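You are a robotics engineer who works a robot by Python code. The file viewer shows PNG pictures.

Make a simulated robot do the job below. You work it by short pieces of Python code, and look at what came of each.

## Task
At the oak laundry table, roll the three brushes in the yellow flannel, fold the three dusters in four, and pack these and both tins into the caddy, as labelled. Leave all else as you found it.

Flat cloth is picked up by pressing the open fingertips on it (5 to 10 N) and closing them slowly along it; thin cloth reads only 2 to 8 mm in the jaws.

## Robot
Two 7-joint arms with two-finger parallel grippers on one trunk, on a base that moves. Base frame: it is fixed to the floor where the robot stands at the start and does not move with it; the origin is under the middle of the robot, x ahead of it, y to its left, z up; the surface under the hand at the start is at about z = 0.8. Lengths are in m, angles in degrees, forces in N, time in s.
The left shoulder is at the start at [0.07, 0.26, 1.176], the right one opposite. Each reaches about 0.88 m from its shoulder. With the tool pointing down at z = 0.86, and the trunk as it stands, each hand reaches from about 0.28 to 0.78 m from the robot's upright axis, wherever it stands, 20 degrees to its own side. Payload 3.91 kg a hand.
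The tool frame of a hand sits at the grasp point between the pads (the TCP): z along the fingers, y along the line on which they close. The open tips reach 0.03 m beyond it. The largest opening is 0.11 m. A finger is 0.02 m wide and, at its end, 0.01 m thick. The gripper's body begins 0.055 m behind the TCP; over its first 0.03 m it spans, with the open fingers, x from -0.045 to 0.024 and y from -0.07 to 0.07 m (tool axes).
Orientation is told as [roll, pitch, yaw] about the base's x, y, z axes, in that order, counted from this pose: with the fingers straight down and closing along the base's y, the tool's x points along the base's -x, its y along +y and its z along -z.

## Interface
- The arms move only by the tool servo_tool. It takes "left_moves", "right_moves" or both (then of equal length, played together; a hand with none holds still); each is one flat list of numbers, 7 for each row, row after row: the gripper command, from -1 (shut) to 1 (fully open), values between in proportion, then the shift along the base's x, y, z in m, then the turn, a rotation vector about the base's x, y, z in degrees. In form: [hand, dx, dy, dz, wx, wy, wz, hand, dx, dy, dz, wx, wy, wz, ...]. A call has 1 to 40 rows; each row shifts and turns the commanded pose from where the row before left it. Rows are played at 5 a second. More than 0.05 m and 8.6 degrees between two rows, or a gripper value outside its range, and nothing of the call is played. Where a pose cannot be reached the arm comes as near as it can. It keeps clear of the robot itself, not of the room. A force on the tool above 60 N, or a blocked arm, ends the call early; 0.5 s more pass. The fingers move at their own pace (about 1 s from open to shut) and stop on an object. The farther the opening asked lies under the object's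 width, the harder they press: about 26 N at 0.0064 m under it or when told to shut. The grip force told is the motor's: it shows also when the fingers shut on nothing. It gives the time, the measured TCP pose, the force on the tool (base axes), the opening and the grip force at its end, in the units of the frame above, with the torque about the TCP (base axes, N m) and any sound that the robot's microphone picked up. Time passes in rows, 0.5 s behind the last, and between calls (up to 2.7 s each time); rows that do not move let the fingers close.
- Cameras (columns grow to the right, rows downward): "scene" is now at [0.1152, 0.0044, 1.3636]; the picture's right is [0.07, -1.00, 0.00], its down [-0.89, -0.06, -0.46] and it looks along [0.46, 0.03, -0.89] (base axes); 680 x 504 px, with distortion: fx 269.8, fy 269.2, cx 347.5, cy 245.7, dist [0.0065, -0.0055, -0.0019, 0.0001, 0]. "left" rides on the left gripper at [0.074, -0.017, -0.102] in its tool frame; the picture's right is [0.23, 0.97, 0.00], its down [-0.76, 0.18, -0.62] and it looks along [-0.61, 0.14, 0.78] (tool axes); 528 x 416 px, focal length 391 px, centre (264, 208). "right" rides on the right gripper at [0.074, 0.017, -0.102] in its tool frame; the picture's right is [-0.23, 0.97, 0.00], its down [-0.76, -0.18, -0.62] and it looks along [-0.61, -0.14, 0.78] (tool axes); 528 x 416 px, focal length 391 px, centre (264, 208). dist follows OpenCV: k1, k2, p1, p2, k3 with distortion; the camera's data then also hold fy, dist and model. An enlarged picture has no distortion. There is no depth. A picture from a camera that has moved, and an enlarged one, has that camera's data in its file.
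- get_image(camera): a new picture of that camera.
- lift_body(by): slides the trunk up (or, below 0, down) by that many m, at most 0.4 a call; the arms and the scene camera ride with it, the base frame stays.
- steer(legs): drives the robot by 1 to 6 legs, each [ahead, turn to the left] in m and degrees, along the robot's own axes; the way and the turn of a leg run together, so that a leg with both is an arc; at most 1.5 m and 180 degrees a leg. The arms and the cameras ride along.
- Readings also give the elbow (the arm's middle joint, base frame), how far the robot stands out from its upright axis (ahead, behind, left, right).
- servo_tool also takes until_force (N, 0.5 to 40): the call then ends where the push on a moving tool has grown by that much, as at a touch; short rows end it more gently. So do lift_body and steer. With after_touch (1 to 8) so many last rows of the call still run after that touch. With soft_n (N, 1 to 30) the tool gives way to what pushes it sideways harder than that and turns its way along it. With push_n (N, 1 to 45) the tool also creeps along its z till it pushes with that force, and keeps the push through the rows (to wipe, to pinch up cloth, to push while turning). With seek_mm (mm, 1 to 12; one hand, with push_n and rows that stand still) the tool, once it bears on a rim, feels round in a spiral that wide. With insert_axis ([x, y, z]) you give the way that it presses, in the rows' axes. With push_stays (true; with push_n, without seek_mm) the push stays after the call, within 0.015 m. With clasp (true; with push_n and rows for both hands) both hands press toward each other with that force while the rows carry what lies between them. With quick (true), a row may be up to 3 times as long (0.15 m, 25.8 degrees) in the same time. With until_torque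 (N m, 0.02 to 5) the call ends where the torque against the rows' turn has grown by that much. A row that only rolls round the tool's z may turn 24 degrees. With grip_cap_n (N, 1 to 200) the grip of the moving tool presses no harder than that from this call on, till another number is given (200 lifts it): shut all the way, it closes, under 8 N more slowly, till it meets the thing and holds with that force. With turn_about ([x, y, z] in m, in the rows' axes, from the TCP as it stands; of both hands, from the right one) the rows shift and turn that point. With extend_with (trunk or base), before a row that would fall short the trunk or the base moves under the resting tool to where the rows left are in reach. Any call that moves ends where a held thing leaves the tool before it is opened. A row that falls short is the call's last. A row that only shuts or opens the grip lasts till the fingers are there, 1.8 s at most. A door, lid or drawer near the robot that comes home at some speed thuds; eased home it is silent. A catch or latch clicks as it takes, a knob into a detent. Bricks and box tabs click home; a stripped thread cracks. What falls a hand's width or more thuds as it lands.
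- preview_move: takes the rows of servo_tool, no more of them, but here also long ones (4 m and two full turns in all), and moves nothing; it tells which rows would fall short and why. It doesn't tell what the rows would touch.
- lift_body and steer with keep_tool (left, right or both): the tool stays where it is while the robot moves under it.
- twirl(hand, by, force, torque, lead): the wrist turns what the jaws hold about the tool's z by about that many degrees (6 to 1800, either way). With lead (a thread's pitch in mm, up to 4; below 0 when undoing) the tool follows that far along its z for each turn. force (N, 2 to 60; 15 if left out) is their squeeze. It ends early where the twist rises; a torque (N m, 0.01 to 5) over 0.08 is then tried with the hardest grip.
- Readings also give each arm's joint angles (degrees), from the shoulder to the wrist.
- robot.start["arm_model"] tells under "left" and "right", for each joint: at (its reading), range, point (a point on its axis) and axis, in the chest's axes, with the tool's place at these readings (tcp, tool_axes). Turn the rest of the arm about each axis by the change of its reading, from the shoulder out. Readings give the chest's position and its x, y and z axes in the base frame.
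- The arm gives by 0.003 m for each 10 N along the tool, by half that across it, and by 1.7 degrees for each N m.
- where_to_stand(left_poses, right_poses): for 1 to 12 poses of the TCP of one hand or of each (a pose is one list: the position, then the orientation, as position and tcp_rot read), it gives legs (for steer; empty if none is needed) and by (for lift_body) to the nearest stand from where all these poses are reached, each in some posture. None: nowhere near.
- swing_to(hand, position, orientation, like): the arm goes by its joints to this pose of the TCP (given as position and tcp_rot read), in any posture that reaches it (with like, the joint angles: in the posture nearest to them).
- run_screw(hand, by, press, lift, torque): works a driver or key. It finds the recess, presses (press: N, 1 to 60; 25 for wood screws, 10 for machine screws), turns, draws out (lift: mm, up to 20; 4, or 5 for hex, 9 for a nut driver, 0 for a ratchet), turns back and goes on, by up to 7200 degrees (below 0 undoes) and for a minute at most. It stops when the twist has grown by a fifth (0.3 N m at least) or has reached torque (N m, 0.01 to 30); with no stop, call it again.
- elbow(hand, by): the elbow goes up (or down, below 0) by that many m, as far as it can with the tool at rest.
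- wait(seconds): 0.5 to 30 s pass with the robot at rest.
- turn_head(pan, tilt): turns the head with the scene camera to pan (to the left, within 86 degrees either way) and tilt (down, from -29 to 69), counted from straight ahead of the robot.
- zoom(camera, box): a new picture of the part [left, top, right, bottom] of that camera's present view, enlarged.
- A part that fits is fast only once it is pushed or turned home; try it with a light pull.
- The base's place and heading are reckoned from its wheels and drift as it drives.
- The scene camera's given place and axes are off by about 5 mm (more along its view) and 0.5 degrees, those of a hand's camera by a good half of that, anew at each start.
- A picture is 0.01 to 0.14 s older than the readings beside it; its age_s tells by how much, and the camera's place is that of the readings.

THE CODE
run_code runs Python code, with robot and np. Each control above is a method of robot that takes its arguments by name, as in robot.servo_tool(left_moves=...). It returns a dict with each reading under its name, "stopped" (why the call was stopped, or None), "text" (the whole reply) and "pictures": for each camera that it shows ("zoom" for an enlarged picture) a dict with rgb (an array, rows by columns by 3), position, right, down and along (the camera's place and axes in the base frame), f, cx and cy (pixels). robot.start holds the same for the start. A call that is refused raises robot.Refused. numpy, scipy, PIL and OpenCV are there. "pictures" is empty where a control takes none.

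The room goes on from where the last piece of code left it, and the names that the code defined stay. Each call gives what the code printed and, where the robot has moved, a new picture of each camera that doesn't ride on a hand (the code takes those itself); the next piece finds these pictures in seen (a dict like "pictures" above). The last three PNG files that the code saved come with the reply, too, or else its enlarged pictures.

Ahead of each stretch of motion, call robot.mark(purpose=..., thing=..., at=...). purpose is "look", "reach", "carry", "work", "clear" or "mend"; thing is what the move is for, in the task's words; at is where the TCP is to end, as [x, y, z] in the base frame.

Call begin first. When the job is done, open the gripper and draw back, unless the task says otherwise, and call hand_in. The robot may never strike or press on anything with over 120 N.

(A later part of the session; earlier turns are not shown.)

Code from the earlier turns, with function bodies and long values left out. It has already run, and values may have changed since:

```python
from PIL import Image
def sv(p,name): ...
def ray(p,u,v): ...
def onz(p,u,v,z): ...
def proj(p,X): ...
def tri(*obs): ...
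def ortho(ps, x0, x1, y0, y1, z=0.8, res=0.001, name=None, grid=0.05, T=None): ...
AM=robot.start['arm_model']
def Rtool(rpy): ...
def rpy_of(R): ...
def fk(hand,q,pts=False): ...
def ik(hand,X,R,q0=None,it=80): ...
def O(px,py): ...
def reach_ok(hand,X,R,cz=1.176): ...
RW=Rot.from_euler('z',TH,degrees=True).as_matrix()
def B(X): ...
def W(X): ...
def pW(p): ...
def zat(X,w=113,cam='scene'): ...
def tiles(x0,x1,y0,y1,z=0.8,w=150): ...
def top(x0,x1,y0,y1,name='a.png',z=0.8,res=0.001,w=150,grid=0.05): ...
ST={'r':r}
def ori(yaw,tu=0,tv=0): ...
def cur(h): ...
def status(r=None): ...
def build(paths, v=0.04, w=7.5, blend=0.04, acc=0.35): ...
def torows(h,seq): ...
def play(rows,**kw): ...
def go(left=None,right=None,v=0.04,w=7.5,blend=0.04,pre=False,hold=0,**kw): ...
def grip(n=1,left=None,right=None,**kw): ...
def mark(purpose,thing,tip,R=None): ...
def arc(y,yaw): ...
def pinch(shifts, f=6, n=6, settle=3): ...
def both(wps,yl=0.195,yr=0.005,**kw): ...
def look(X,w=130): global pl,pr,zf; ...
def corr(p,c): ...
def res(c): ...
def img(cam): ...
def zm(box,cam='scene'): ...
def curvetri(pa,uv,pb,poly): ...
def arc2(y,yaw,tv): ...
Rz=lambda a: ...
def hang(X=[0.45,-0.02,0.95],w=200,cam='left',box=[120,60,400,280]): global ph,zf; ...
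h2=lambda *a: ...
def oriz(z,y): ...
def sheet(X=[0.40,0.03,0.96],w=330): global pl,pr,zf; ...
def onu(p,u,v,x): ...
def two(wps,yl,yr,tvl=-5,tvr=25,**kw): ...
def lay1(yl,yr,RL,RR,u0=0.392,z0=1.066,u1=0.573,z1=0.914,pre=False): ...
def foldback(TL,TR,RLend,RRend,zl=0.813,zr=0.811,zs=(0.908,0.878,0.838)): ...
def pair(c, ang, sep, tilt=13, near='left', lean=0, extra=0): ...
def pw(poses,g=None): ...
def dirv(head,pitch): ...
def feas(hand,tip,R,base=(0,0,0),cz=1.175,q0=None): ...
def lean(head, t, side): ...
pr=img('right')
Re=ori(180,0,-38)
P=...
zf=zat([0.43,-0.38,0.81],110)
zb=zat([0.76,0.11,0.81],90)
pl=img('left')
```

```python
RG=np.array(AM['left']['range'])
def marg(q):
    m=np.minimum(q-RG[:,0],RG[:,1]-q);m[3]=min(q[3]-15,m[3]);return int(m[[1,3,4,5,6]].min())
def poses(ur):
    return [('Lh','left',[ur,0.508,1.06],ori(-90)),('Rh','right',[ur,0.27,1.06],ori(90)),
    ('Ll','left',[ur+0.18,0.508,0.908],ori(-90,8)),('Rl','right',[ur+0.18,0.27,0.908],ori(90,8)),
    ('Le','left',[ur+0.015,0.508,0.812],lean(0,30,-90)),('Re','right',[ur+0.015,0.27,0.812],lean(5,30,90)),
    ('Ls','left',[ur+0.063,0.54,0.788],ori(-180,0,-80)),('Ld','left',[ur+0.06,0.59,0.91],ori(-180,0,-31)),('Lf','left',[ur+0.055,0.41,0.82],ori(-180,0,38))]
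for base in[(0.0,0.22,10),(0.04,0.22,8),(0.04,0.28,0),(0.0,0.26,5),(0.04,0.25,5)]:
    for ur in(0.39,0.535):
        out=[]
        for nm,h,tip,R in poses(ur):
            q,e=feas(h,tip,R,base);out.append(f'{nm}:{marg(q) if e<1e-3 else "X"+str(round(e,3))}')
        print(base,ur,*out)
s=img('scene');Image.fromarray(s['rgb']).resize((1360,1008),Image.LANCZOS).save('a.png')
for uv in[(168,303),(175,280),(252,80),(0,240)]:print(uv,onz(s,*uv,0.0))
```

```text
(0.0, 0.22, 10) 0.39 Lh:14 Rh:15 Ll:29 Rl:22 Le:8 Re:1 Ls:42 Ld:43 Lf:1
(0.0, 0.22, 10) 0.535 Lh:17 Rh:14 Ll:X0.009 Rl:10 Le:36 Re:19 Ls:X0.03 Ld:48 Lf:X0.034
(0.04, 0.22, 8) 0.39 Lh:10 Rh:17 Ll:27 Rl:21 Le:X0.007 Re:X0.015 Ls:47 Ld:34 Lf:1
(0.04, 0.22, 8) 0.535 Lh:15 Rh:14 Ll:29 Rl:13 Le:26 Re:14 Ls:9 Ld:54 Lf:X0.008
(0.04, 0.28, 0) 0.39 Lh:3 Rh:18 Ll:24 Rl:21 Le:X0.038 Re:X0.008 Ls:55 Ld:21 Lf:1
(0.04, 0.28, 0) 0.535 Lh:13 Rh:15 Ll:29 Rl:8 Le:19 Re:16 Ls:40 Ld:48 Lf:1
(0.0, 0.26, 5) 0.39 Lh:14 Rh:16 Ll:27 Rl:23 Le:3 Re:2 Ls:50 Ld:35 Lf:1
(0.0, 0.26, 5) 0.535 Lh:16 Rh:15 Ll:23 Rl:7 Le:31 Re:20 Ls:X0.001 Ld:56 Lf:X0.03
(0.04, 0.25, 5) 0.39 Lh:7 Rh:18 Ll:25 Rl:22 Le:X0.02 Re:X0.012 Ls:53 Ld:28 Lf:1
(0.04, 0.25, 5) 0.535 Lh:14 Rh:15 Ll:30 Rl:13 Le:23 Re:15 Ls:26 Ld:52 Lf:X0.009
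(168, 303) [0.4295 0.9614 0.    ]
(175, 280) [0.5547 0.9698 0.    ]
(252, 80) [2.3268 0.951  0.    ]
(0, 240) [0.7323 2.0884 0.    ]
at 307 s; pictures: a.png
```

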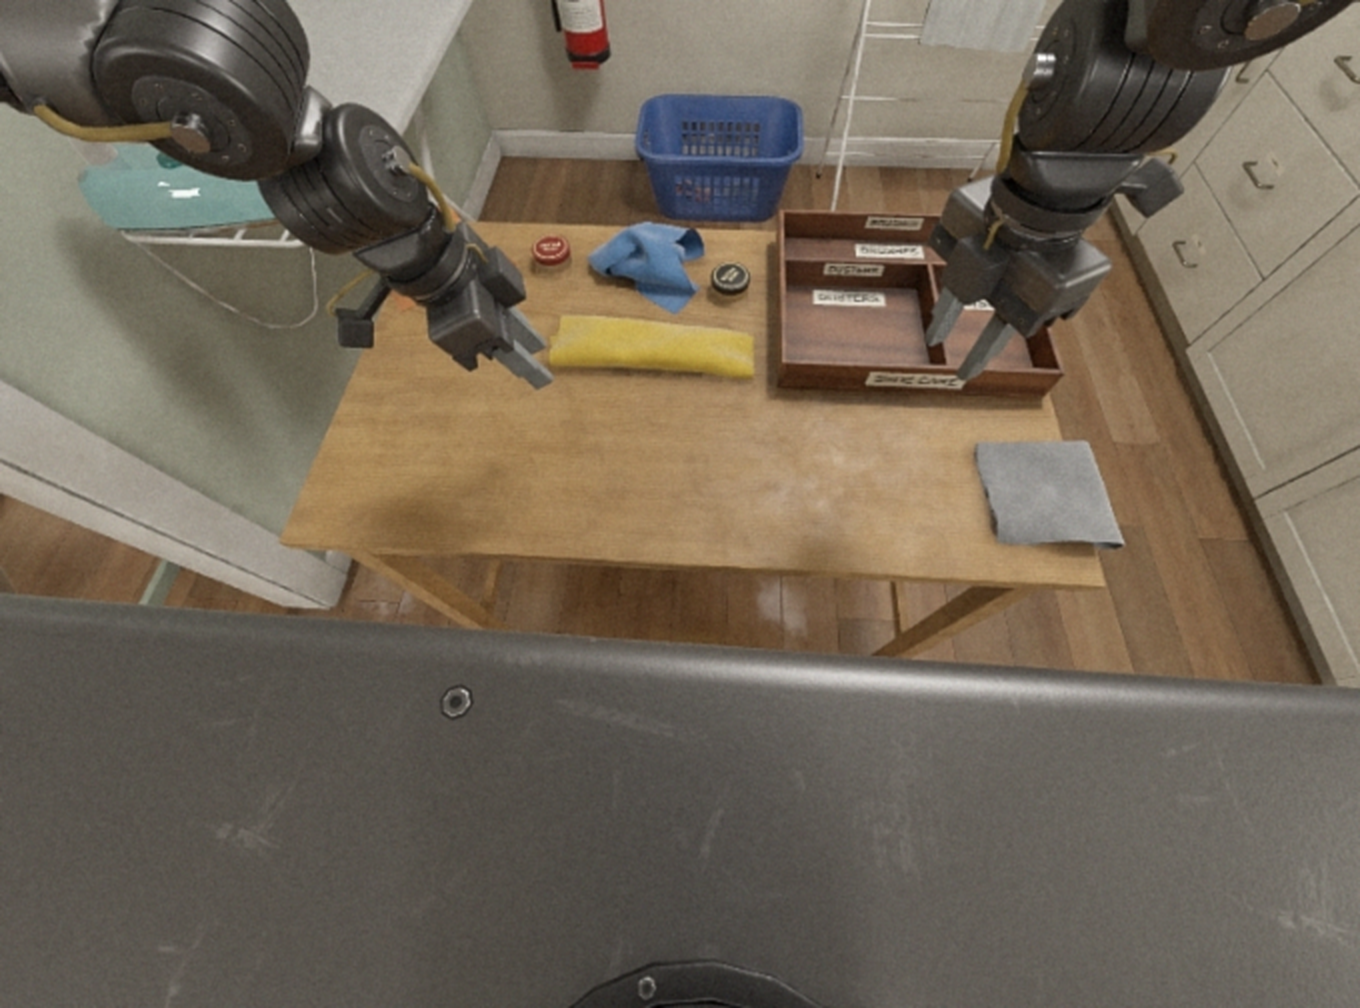

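```python
for uv,z in[((357,556),0.77),((410,556),0.77),((1010,596),0.77),((965,596),0.77),((300,240),0.85),((125,238),0.85),((300,240),0.95),((125,238),0.95)]:print(uv,onz(s,uv[0]/2,uv[1]/2,z))
C=onz(zb,838/2,850/2,0.8015);e1=onz(zb,548/2,662/2,0.8015)-C;e2=onz(zb,940/2,745/2,0.8015)-C
print(C,e1,e2,np.degrees(np.arctan2(e1[1],e1[0])),np.degrees(np.arctan2(e2[1],e2[0])))
for base in[(-0.02,0.24,8),(0,0.24,8)]:
    print(base,feas('right',[0.695,0.081,0.80],ori(104),base))
    out=[]
    for nm,h,tip,R in poses(0.385):
        q,e=feas(h,tip,R,base);out.append(f'{nm}:{marg(q) if e<1e-3 else "X"+str(round(e,3))}')
    print(*out)
```

```text
(357, 556) [0.3086 0.418  0.77  ]
(410, 556) [0.3123 0.3561 0.77  ]
(1010, 596) [ 0.3045 -0.3296  0.77  ]
(965, 596) [ 0.3016 -0.2798  0.77  ]
(300, 240) [0.7434 0.6088 0.85  ]
(125, 238) [0.7351 0.8645 0.85  ]
(300, 240) [0.6196 0.4909 0.95  ]
(125, 238) [0.6129 0.6966 0.95  ]
[0.6789 0.0732 0.8015] [0.046  0.0595 0.    ] [ 0.0279 -0.0172  0.    ] 52.30083974284649 -31.597852901202756
(-0.02, 0.24, 8) (array([  95.,    8., -143.,   46.,  -50.,   37.,   44.]), np.float64(0.0))
Lh:14 Rh:15 Ll:29 Rl:23 Le:9 Re:4 Ls:44 Ld:43 Lf:1
(0, 0.24, 8) (array([  97.,   11., -139.,   56.,  -51.,   31.,   47.]), np.float64(0.0001))
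Lh:14 Rh:16 Ll:28 Rl:22 Le:5 Re:1 Ls:47 Ld:38 Lf:1
at 307 s; pictures: none, as the robot has not moved
```

```python
s_org=s
def after_drive(r):
    ST['r']=r;c=W(r['chest position']);ax=RW.T@np.array(r['chest axes'][0]);print('base',c.round(3),'heading',round(np.degrees(np.arctan2(ax[1],ax[0])),1),'stopped',r['stopped']);return (c[0],c[1],np.degrees(np.arctan2(ax[1],ax[0])))
mark('reach','blue duster',np.array([-0.01,0.24,0])+Rz(8)@cur('right')[0],Rz(8)@cur('right')[1])
r=robot.steer(legs=[[0,92],[0.24,0],[0,-84]])
BASE=after_drive(r);status()
```

```text
base [-0.008  0.236  1.176] heading 8.8 stopped None
t 316.4 stopped None chest z 1.1757
left tip [0.4217 0.4927 0.9394] rpy [  1.7 -19.7 -62.1] F [-0.5  0.6 -1.3] gap 0.0348 grip 0.1 q [111.8, 42.7, -112.4, 127.1, -55.8, 2.3, 103.5]
right tip [0.4702 0.1104 0.9908] rpy [  0.1   0.1 129.3] F [-0.2 -0.1  0.5] gap 0.0346 grip 0.0 q [124.7, 27.3, -117.5, 121.0, -65.6, 20.9, 60.3]
at 316 s; pictures: scene
```

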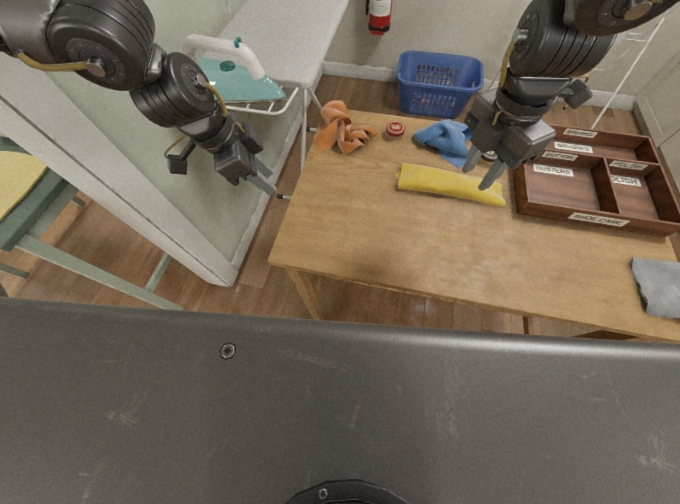

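```python
s=img('scene');Image.fromarray(s['rgb']).resize((1360,1008),Image.LANCZOS).save('a.png')
T_=top(0.28,0.9,-0.1,0.56,'b.png',res=0.0008)
```

```text
at 316 s; pictures: a.png, b.png
```

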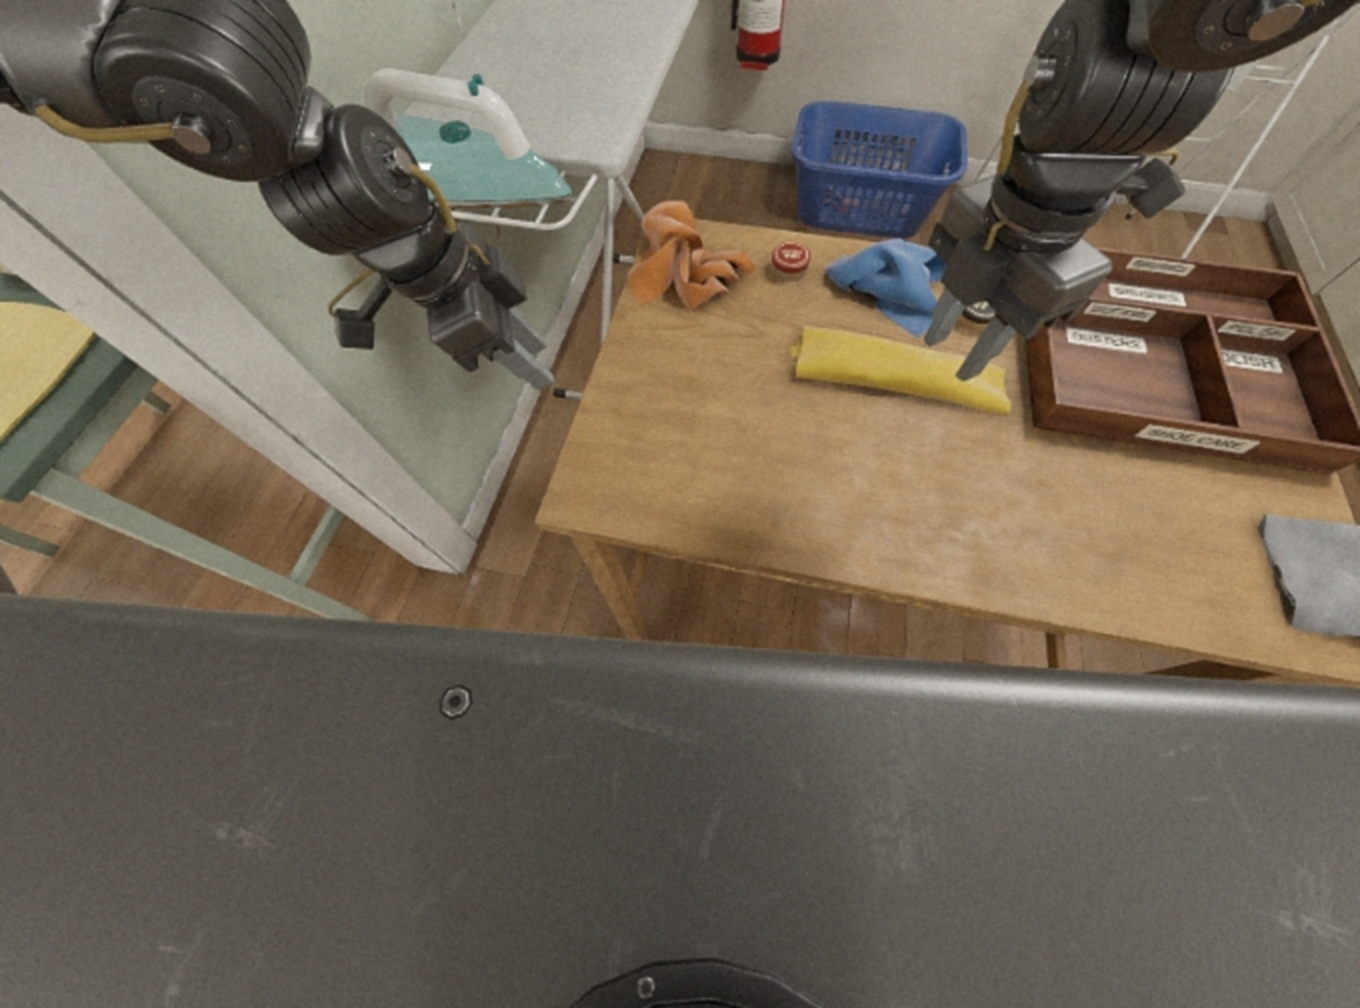

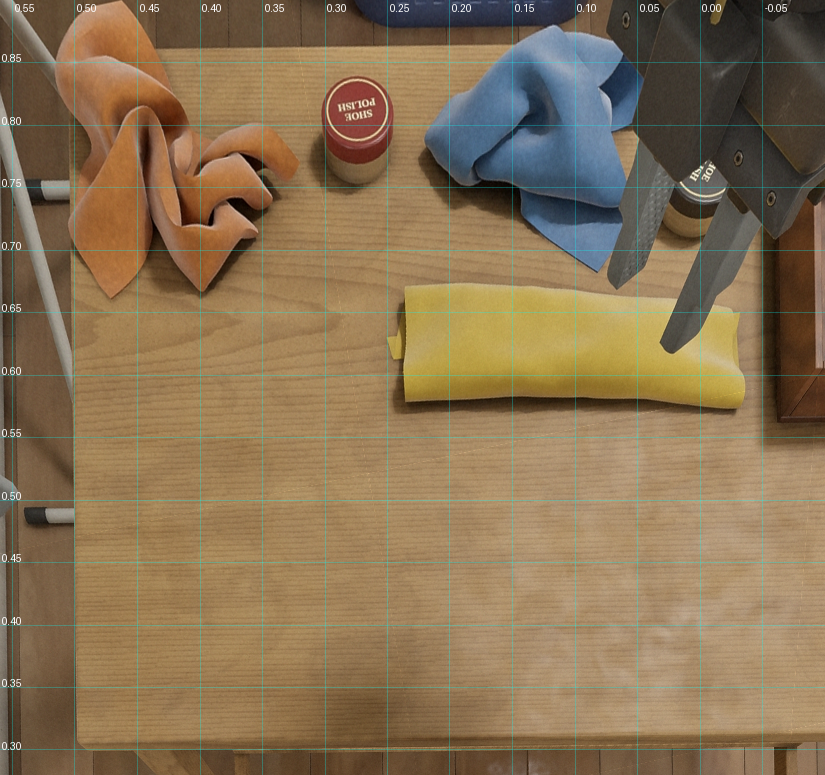

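```python
Xb,e=tri((s_org,372/2,182/2),(s,620/2,174/2));print('board corner',Xb,e)
for z in(Xb[2],Xb[2]-0.02):print(onz(s,565/2,226/2,z),onz(s,455/2,215/2,z),onz(s_org,125/2,238/2,z))
zb=zat([0.71,0.09,0.80],70);Image.fromarray(zb['rgb']).resize((1360,1014),Image.LANCZOS).save('a.png')
ortho(zb,0.64,0.78,0.02,0.18,z=0.8015,res=0.0002,name='b.png',grid=0.01)
pr=img('right');Image.fromarray(pr['rgb']).resize((1056,832),Image.LANCZOS).save('c.png')
```

```text
board corner [0.8956 0.5636 0.8359] [0.002, 0.002]
[0.7559 0.6072 0.8359] [0.7446 0.7767 0.8359] [0.7523 0.8881 0.8359]
[0.7808 0.6204 0.8159] [0.7691 0.7964 0.8159] [0.7767 0.9217 0.8159]
at 316 s; pictures: a.png, b.png, c.png
```

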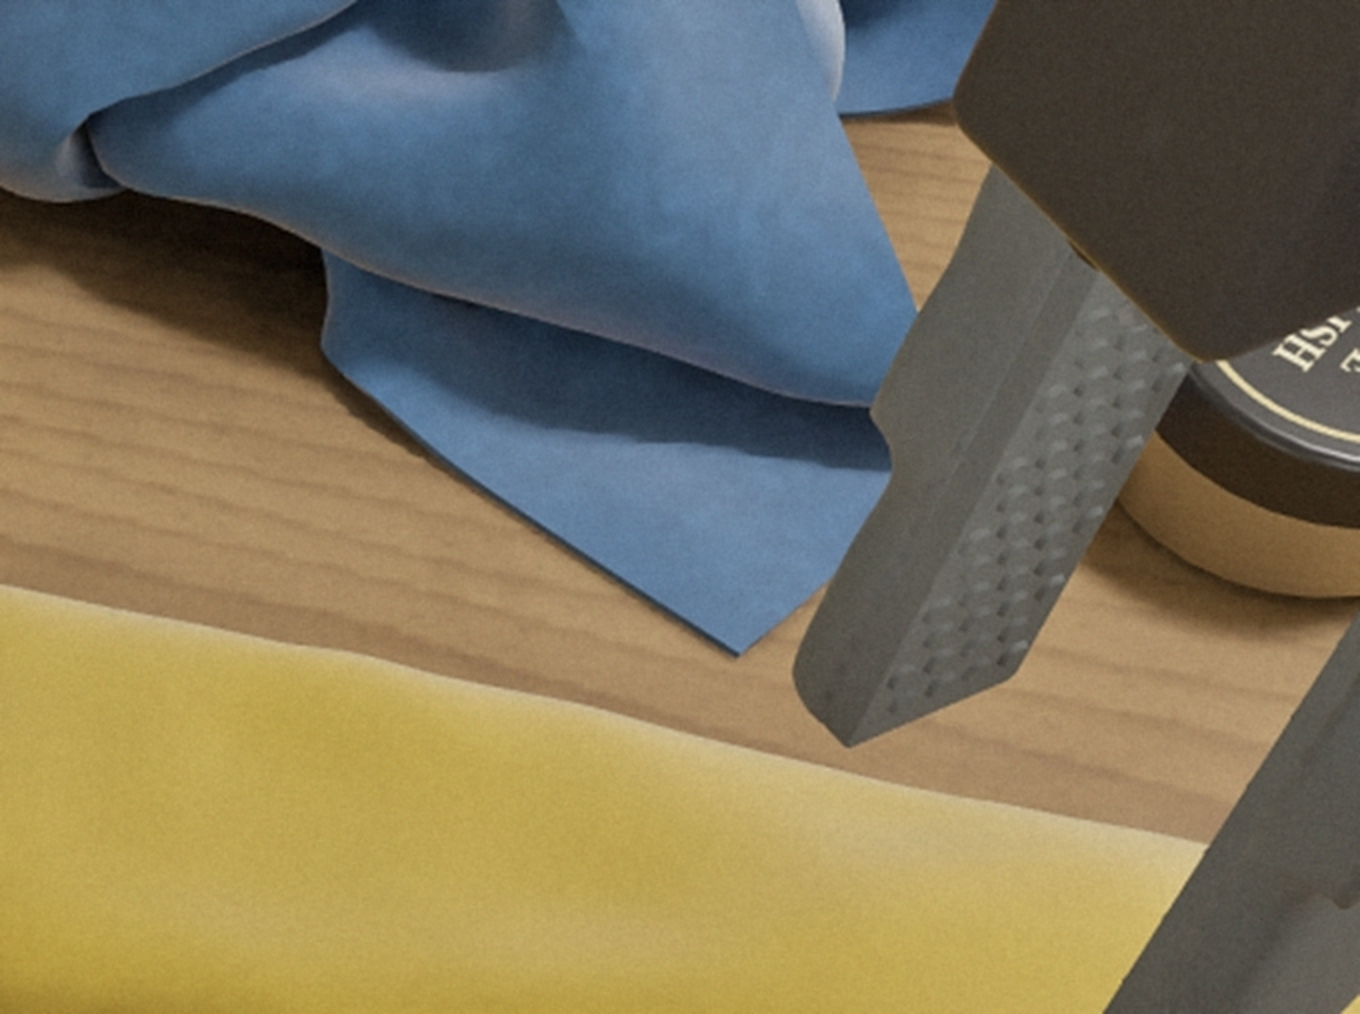

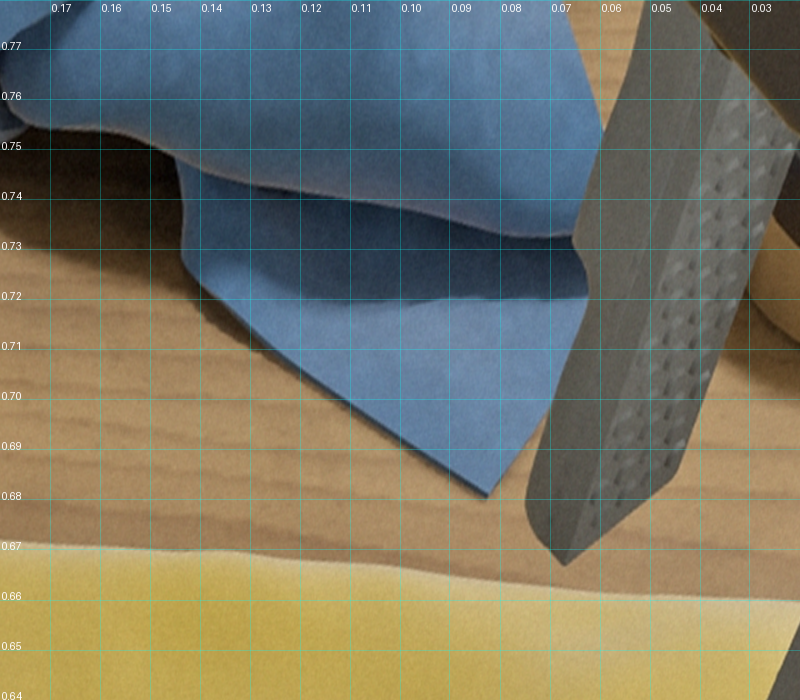

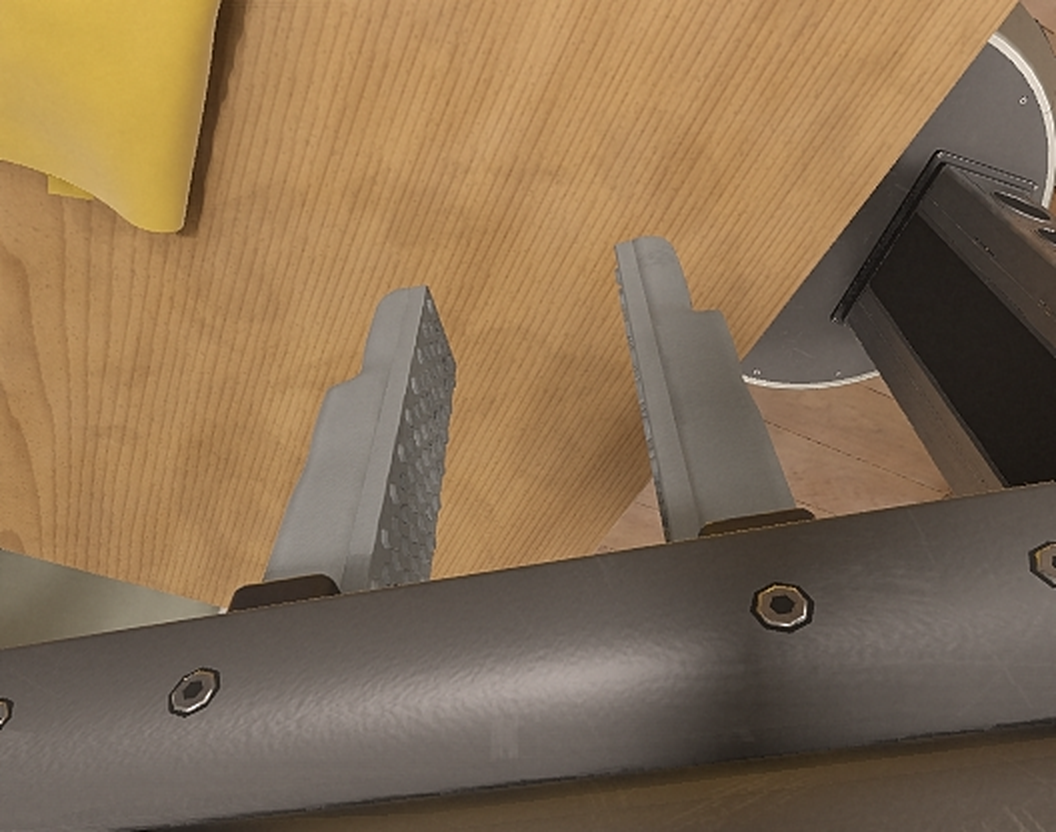

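```python
RRp=ori(100)
P=[([0.66,0.088,0.90],ori(104),0.027),([0.6963,0.0853,0.825],RRp,0.027)]
go(right=P,pre=True)
mark('reach','blue duster',[0.6963,0.0853,0.80],RRp)
r=go(right=P,hold=1)
status()
pr=zm([180,60,380,218],'right');Image.fromarray(pr['rgb']).resize((1056,832),Image.LANCZOS).save('a.png')
zb=zat([0.70,0.085,0.81],70);Image.fromarray(zb['rgb']).resize((1360,1014),Image.LANCZOS).save('b.png')
```

```text
9 rows: every row is in reach
t 318.8 stopped None chest z 1.1763
left tip [0.4215 0.4928 0.9394] rpy [  1.7 -19.7 -62.1] F [-0.6  0.6 -1.5] gap 0.0348 grip 0.1 q [111.7, 42.7, -112.5, 127.1, -55.7, 2.2, 103.5]
right tip [0.6963 0.0862 0.8249] rpy [ -0.1   0.1 100.3] F [-0.2 -0.1  0.2] gap 0.0285 grip 0.2 q [95.1, 12.2, -126.9, 49.6, -64.3, 26.2, 40.4]
  > right joints allow a turn about the tool's z of: [150.0, -230.0]
at 319 s; pictures: scene, a.png, b.png
```

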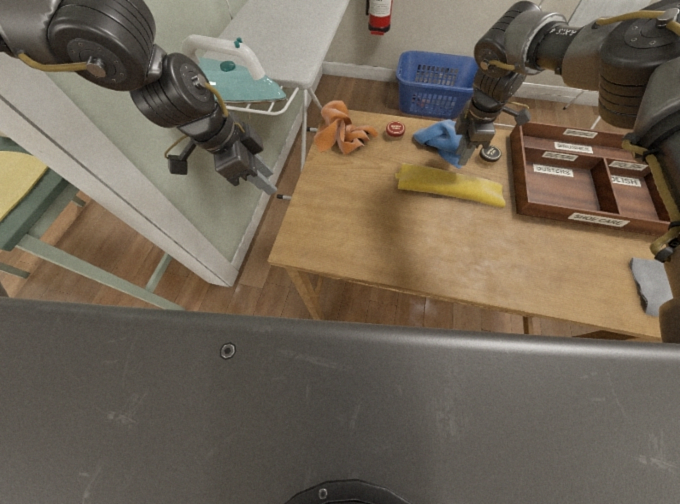

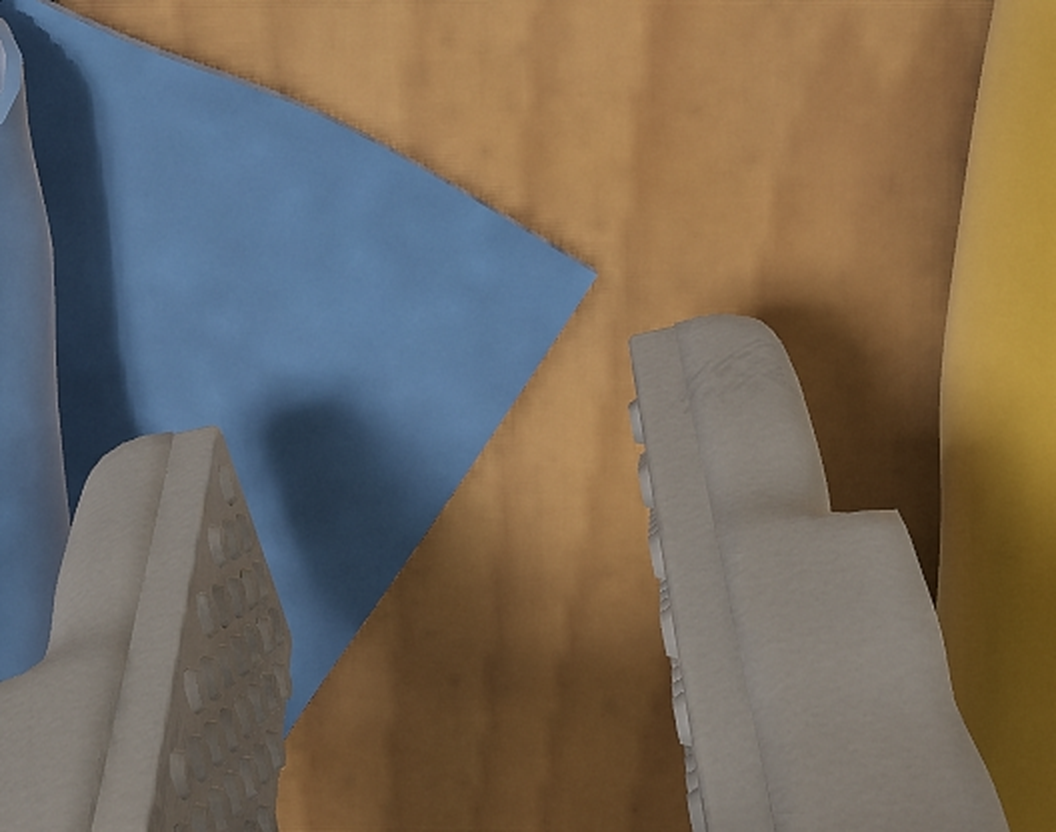

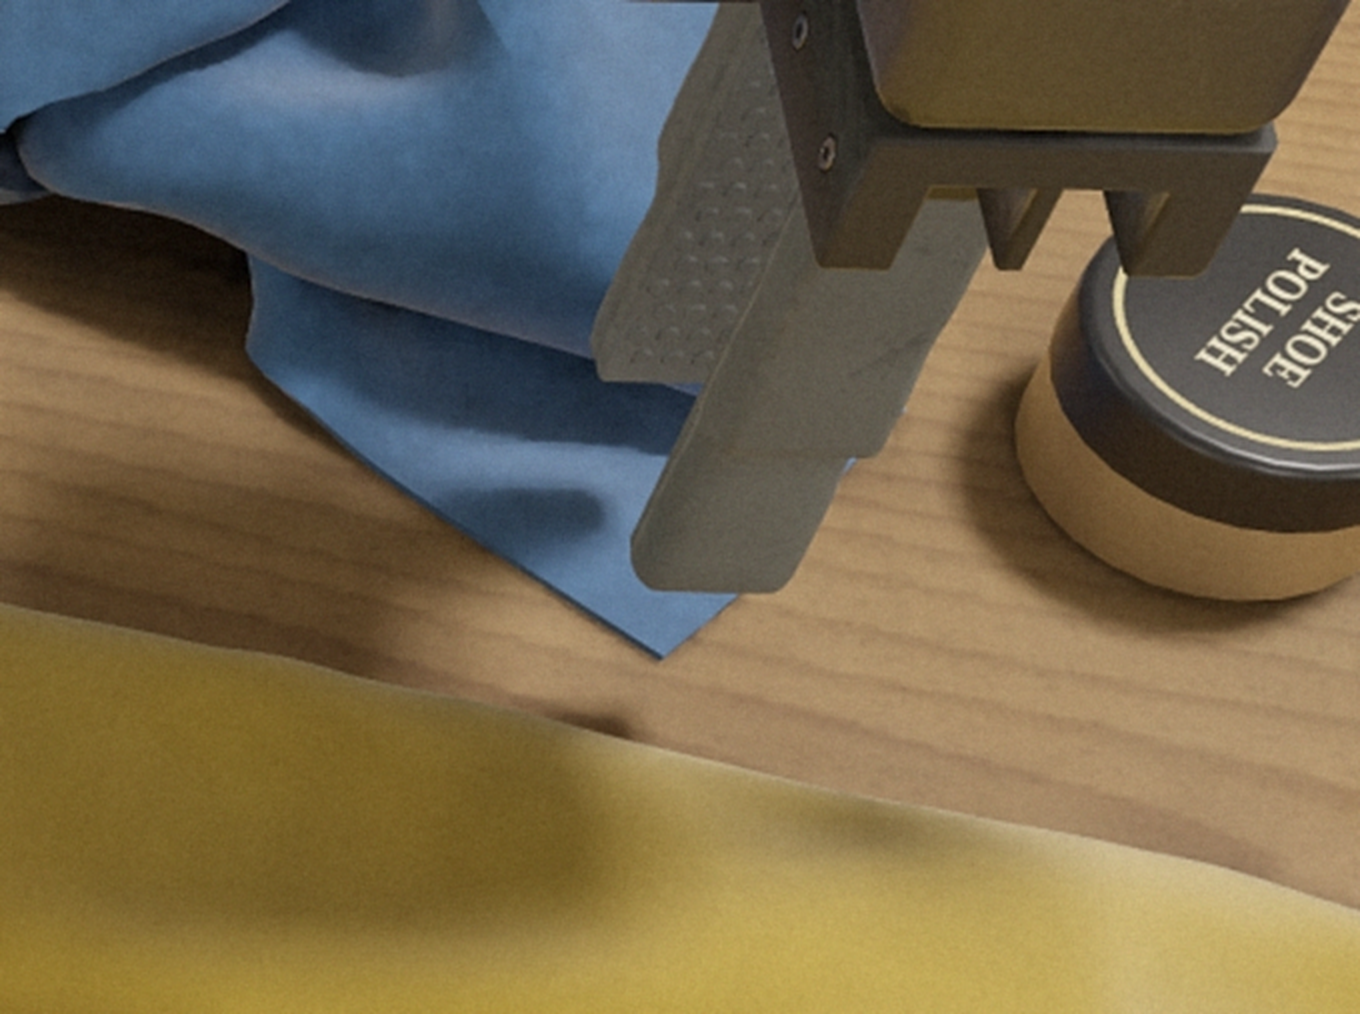

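```python
X,R=cur('right');g=ST['r']['right_finger_gap']
for sg,uv in((1,(631,337)),(-1,(217,428))):
    Pm=X+R[:,1]*sg*g/2+R[:,0]*0.01;print('model',Pm,'seen',onz(pr,uv[0]/2,uv[1]/2,X[2]))
print(onz(pr,597/2,274/2,0.8015),tri((pr,597/2,274/2),(zb,661/2,657/2)))
print('fold edge',onz(pr,55/2,300/2,0.812),onz(pr,70/2,520/2,0.812))
```

```text
model [0.684  0.0738 0.8249] seen [0.6818 0.0771 0.8249]
model [0.7121 0.0789 0.8249] seen [0.7118 0.0829 0.8249]
[0.6829 0.0831 0.8015] (array([0.6825, 0.0828, 0.8007]), [0.0007, 0.0007])
fold edge [0.7248 0.0784 0.812 ] [0.7268 0.0978 0.812 ]
at 319 s; pictures: none, as the robot has not moved
```

```python
r=go(right=[([0.6993,0.0852,0.8035],RRp,0.027)],v=0.012)
r=pinch({'right':[0,0,0]})
status()
pr=zm([180,60,380,218],'right');Image.fromarray(pr['rgb']).resize((1056,832),Image.LANCZOS).save('a.png')
```

```text
t 323.7 stopped None chest z 1.1763
left tip [0.4212 0.4928 0.9397] rpy [  1.8 -19.7 -62.1] F [-0.6  0.4 -1.3] gap 0.0348 grip 0.1 q [111.8, 42.7, -112.5, 127.1, -55.7, 2.2, 103.5]
right tip [0.7    0.0847 0.8014] rpy [-0.3 -0.1 99.5] F [ 0.6 -0.3  5.8] gap 0.0 grip 20.5 q [92.1, 11.2, -127.5, 45.6, -62.7, 26.4, 39.8]
  > right joints allow a turn about the tool's z of: [170.0, -220.0]
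at 324 s; pictures: scene, a.png
```

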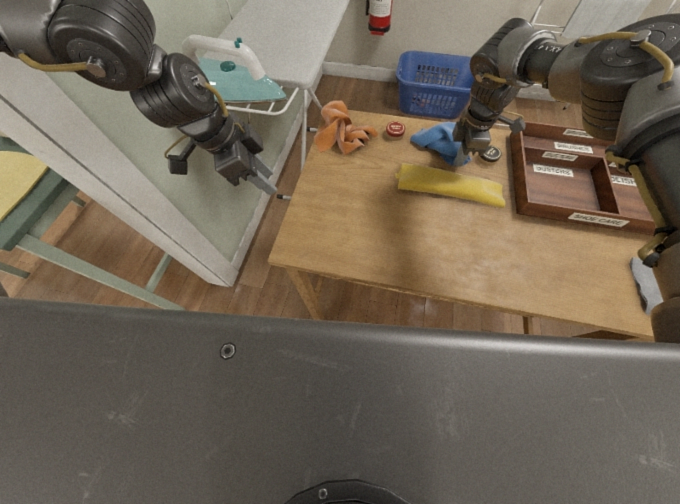

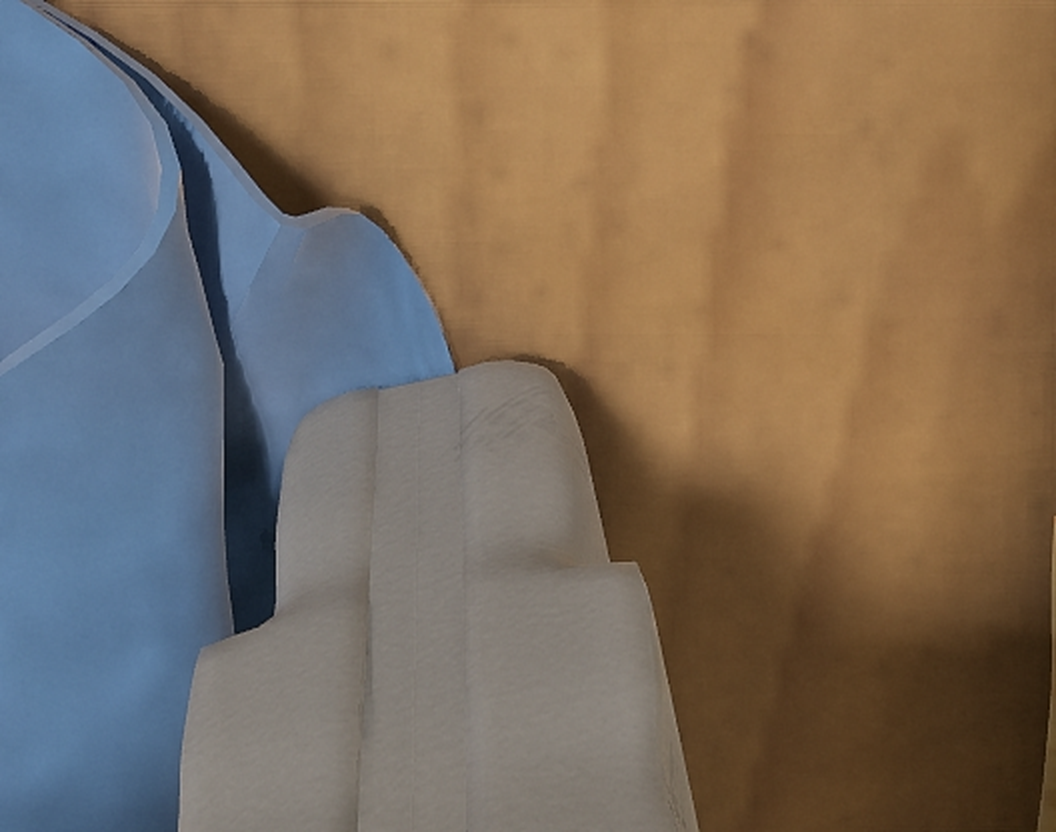

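```python
mark('mend','blue duster',[0.70,0.085,0.83],RRp)
r=go(right=[([0.70,0.085,0.812],RRp,0.0),([0.70,0.085,0.83],RRp,0.032)],v=0.01,hold=1)
status()
pr=zm([180,40,380,198],'right');Image.fromarray(pr['rgb']).resize((1056,832),Image.LANCZOS).save('a.png')
zb=zat([0.70,0.085,0.81],70);Image.fromarray(zb['rgb']).resize((1360,1014),Image.LANCZOS).save('b.png')
```

```text
t 325.1 stopped None chest z 1.1763
left tip [0.4217 0.4927 0.9395] rpy [  1.7 -19.7 -62.1] F [-0.6  0.5 -1.3] gap 0.0348 grip 0.1 q [111.8, 42.7, -112.5, 127.1, -55.7, 2.3, 103.5]
right tip [0.6996 0.0844 0.8265] rpy [  0.5  -0.1 100.3] F [-0.2  0.2 -0.1] gap 0.0319 grip 0.2 q [94.7, 11.3, -127.4, 46.6, -65.2, 28.1, 38.5]
  > right joints allow a turn about the tool's z of: [150.0, -220.0]
at 325 s; pictures: scene, a.png, b.png
```

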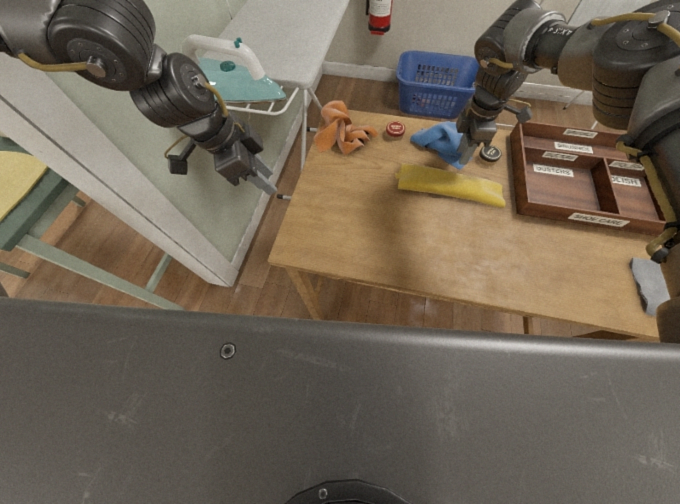

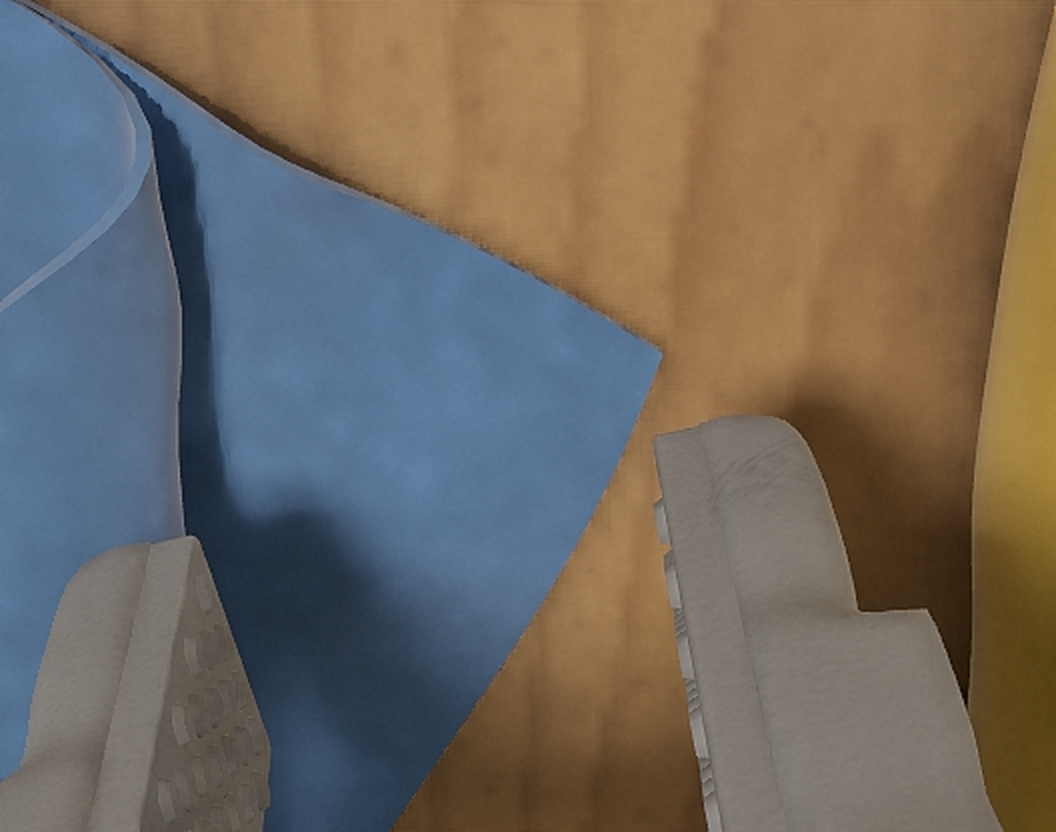

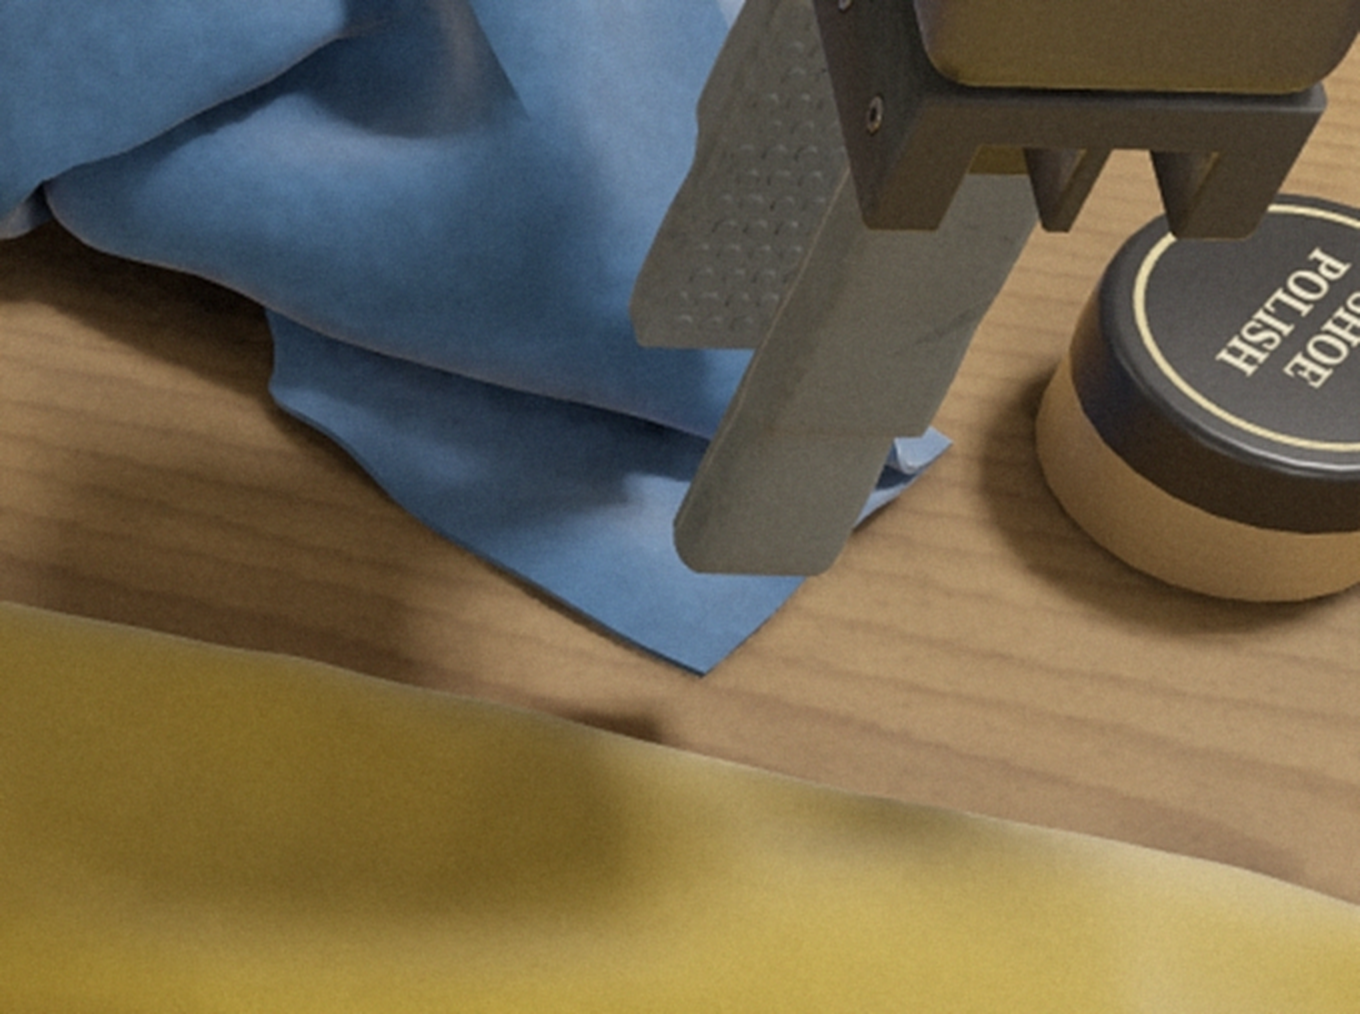

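```python
print(onz(pr,662/2,353/2,0.8015))
for uv in[(150,130),(180,300),(185,500)]:print([onz(pr,uv[0]/2,uv[1]/2,z).round(3) for z in(0.808,0.816)])
edge=np.array([(150,130),(165,220),(180,300),(180,420),(186,535)])/2
for uv in[(700,438),(620,415),(500,390)]:print(curvetri(zb,np.array(uv)/2,pr,edge))
p=img('right');ortho(p,0.66,0.80,0.0,0.16,z=0.812,res=0.0002,name='a.png',grid=0.01)
```

```text
[0.6809 0.0799 0.8015]
[array([0.719, 0.058, 0.808]), array([0.718, 0.055, 0.816])]
[array([0.719, 0.071, 0.808]), array([0.717, 0.067, 0.816])]
[array([0.72 , 0.088, 0.808]), array([0.719, 0.084, 0.816])]
(array([0.7204, 0.0824, 0.8049]), np.float64(0.0001))
(array([0.7217, 0.0933, 0.8049]), np.float64(0.0015))
(array([0.7272, 0.1043, 0.7951]), np.float64(0.0138))
at 325 s; pictures: a.png
```

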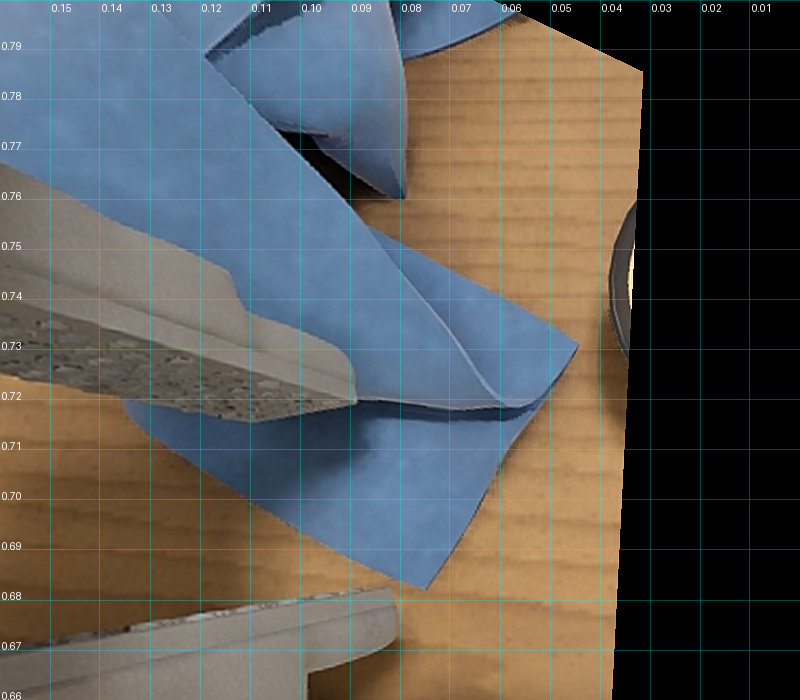

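```python
Image.fromarray(p['rgb']).resize((1056,832),Image.LANCZOS).save('a.png')
zb=zat([0.76,0.12,0.82],80);Image.fromarray(zb['rgb']).resize((1360,1014),Image.LANCZOS).save('b.png')
```

```text
at 325 s; pictures: a.png, b.png
```

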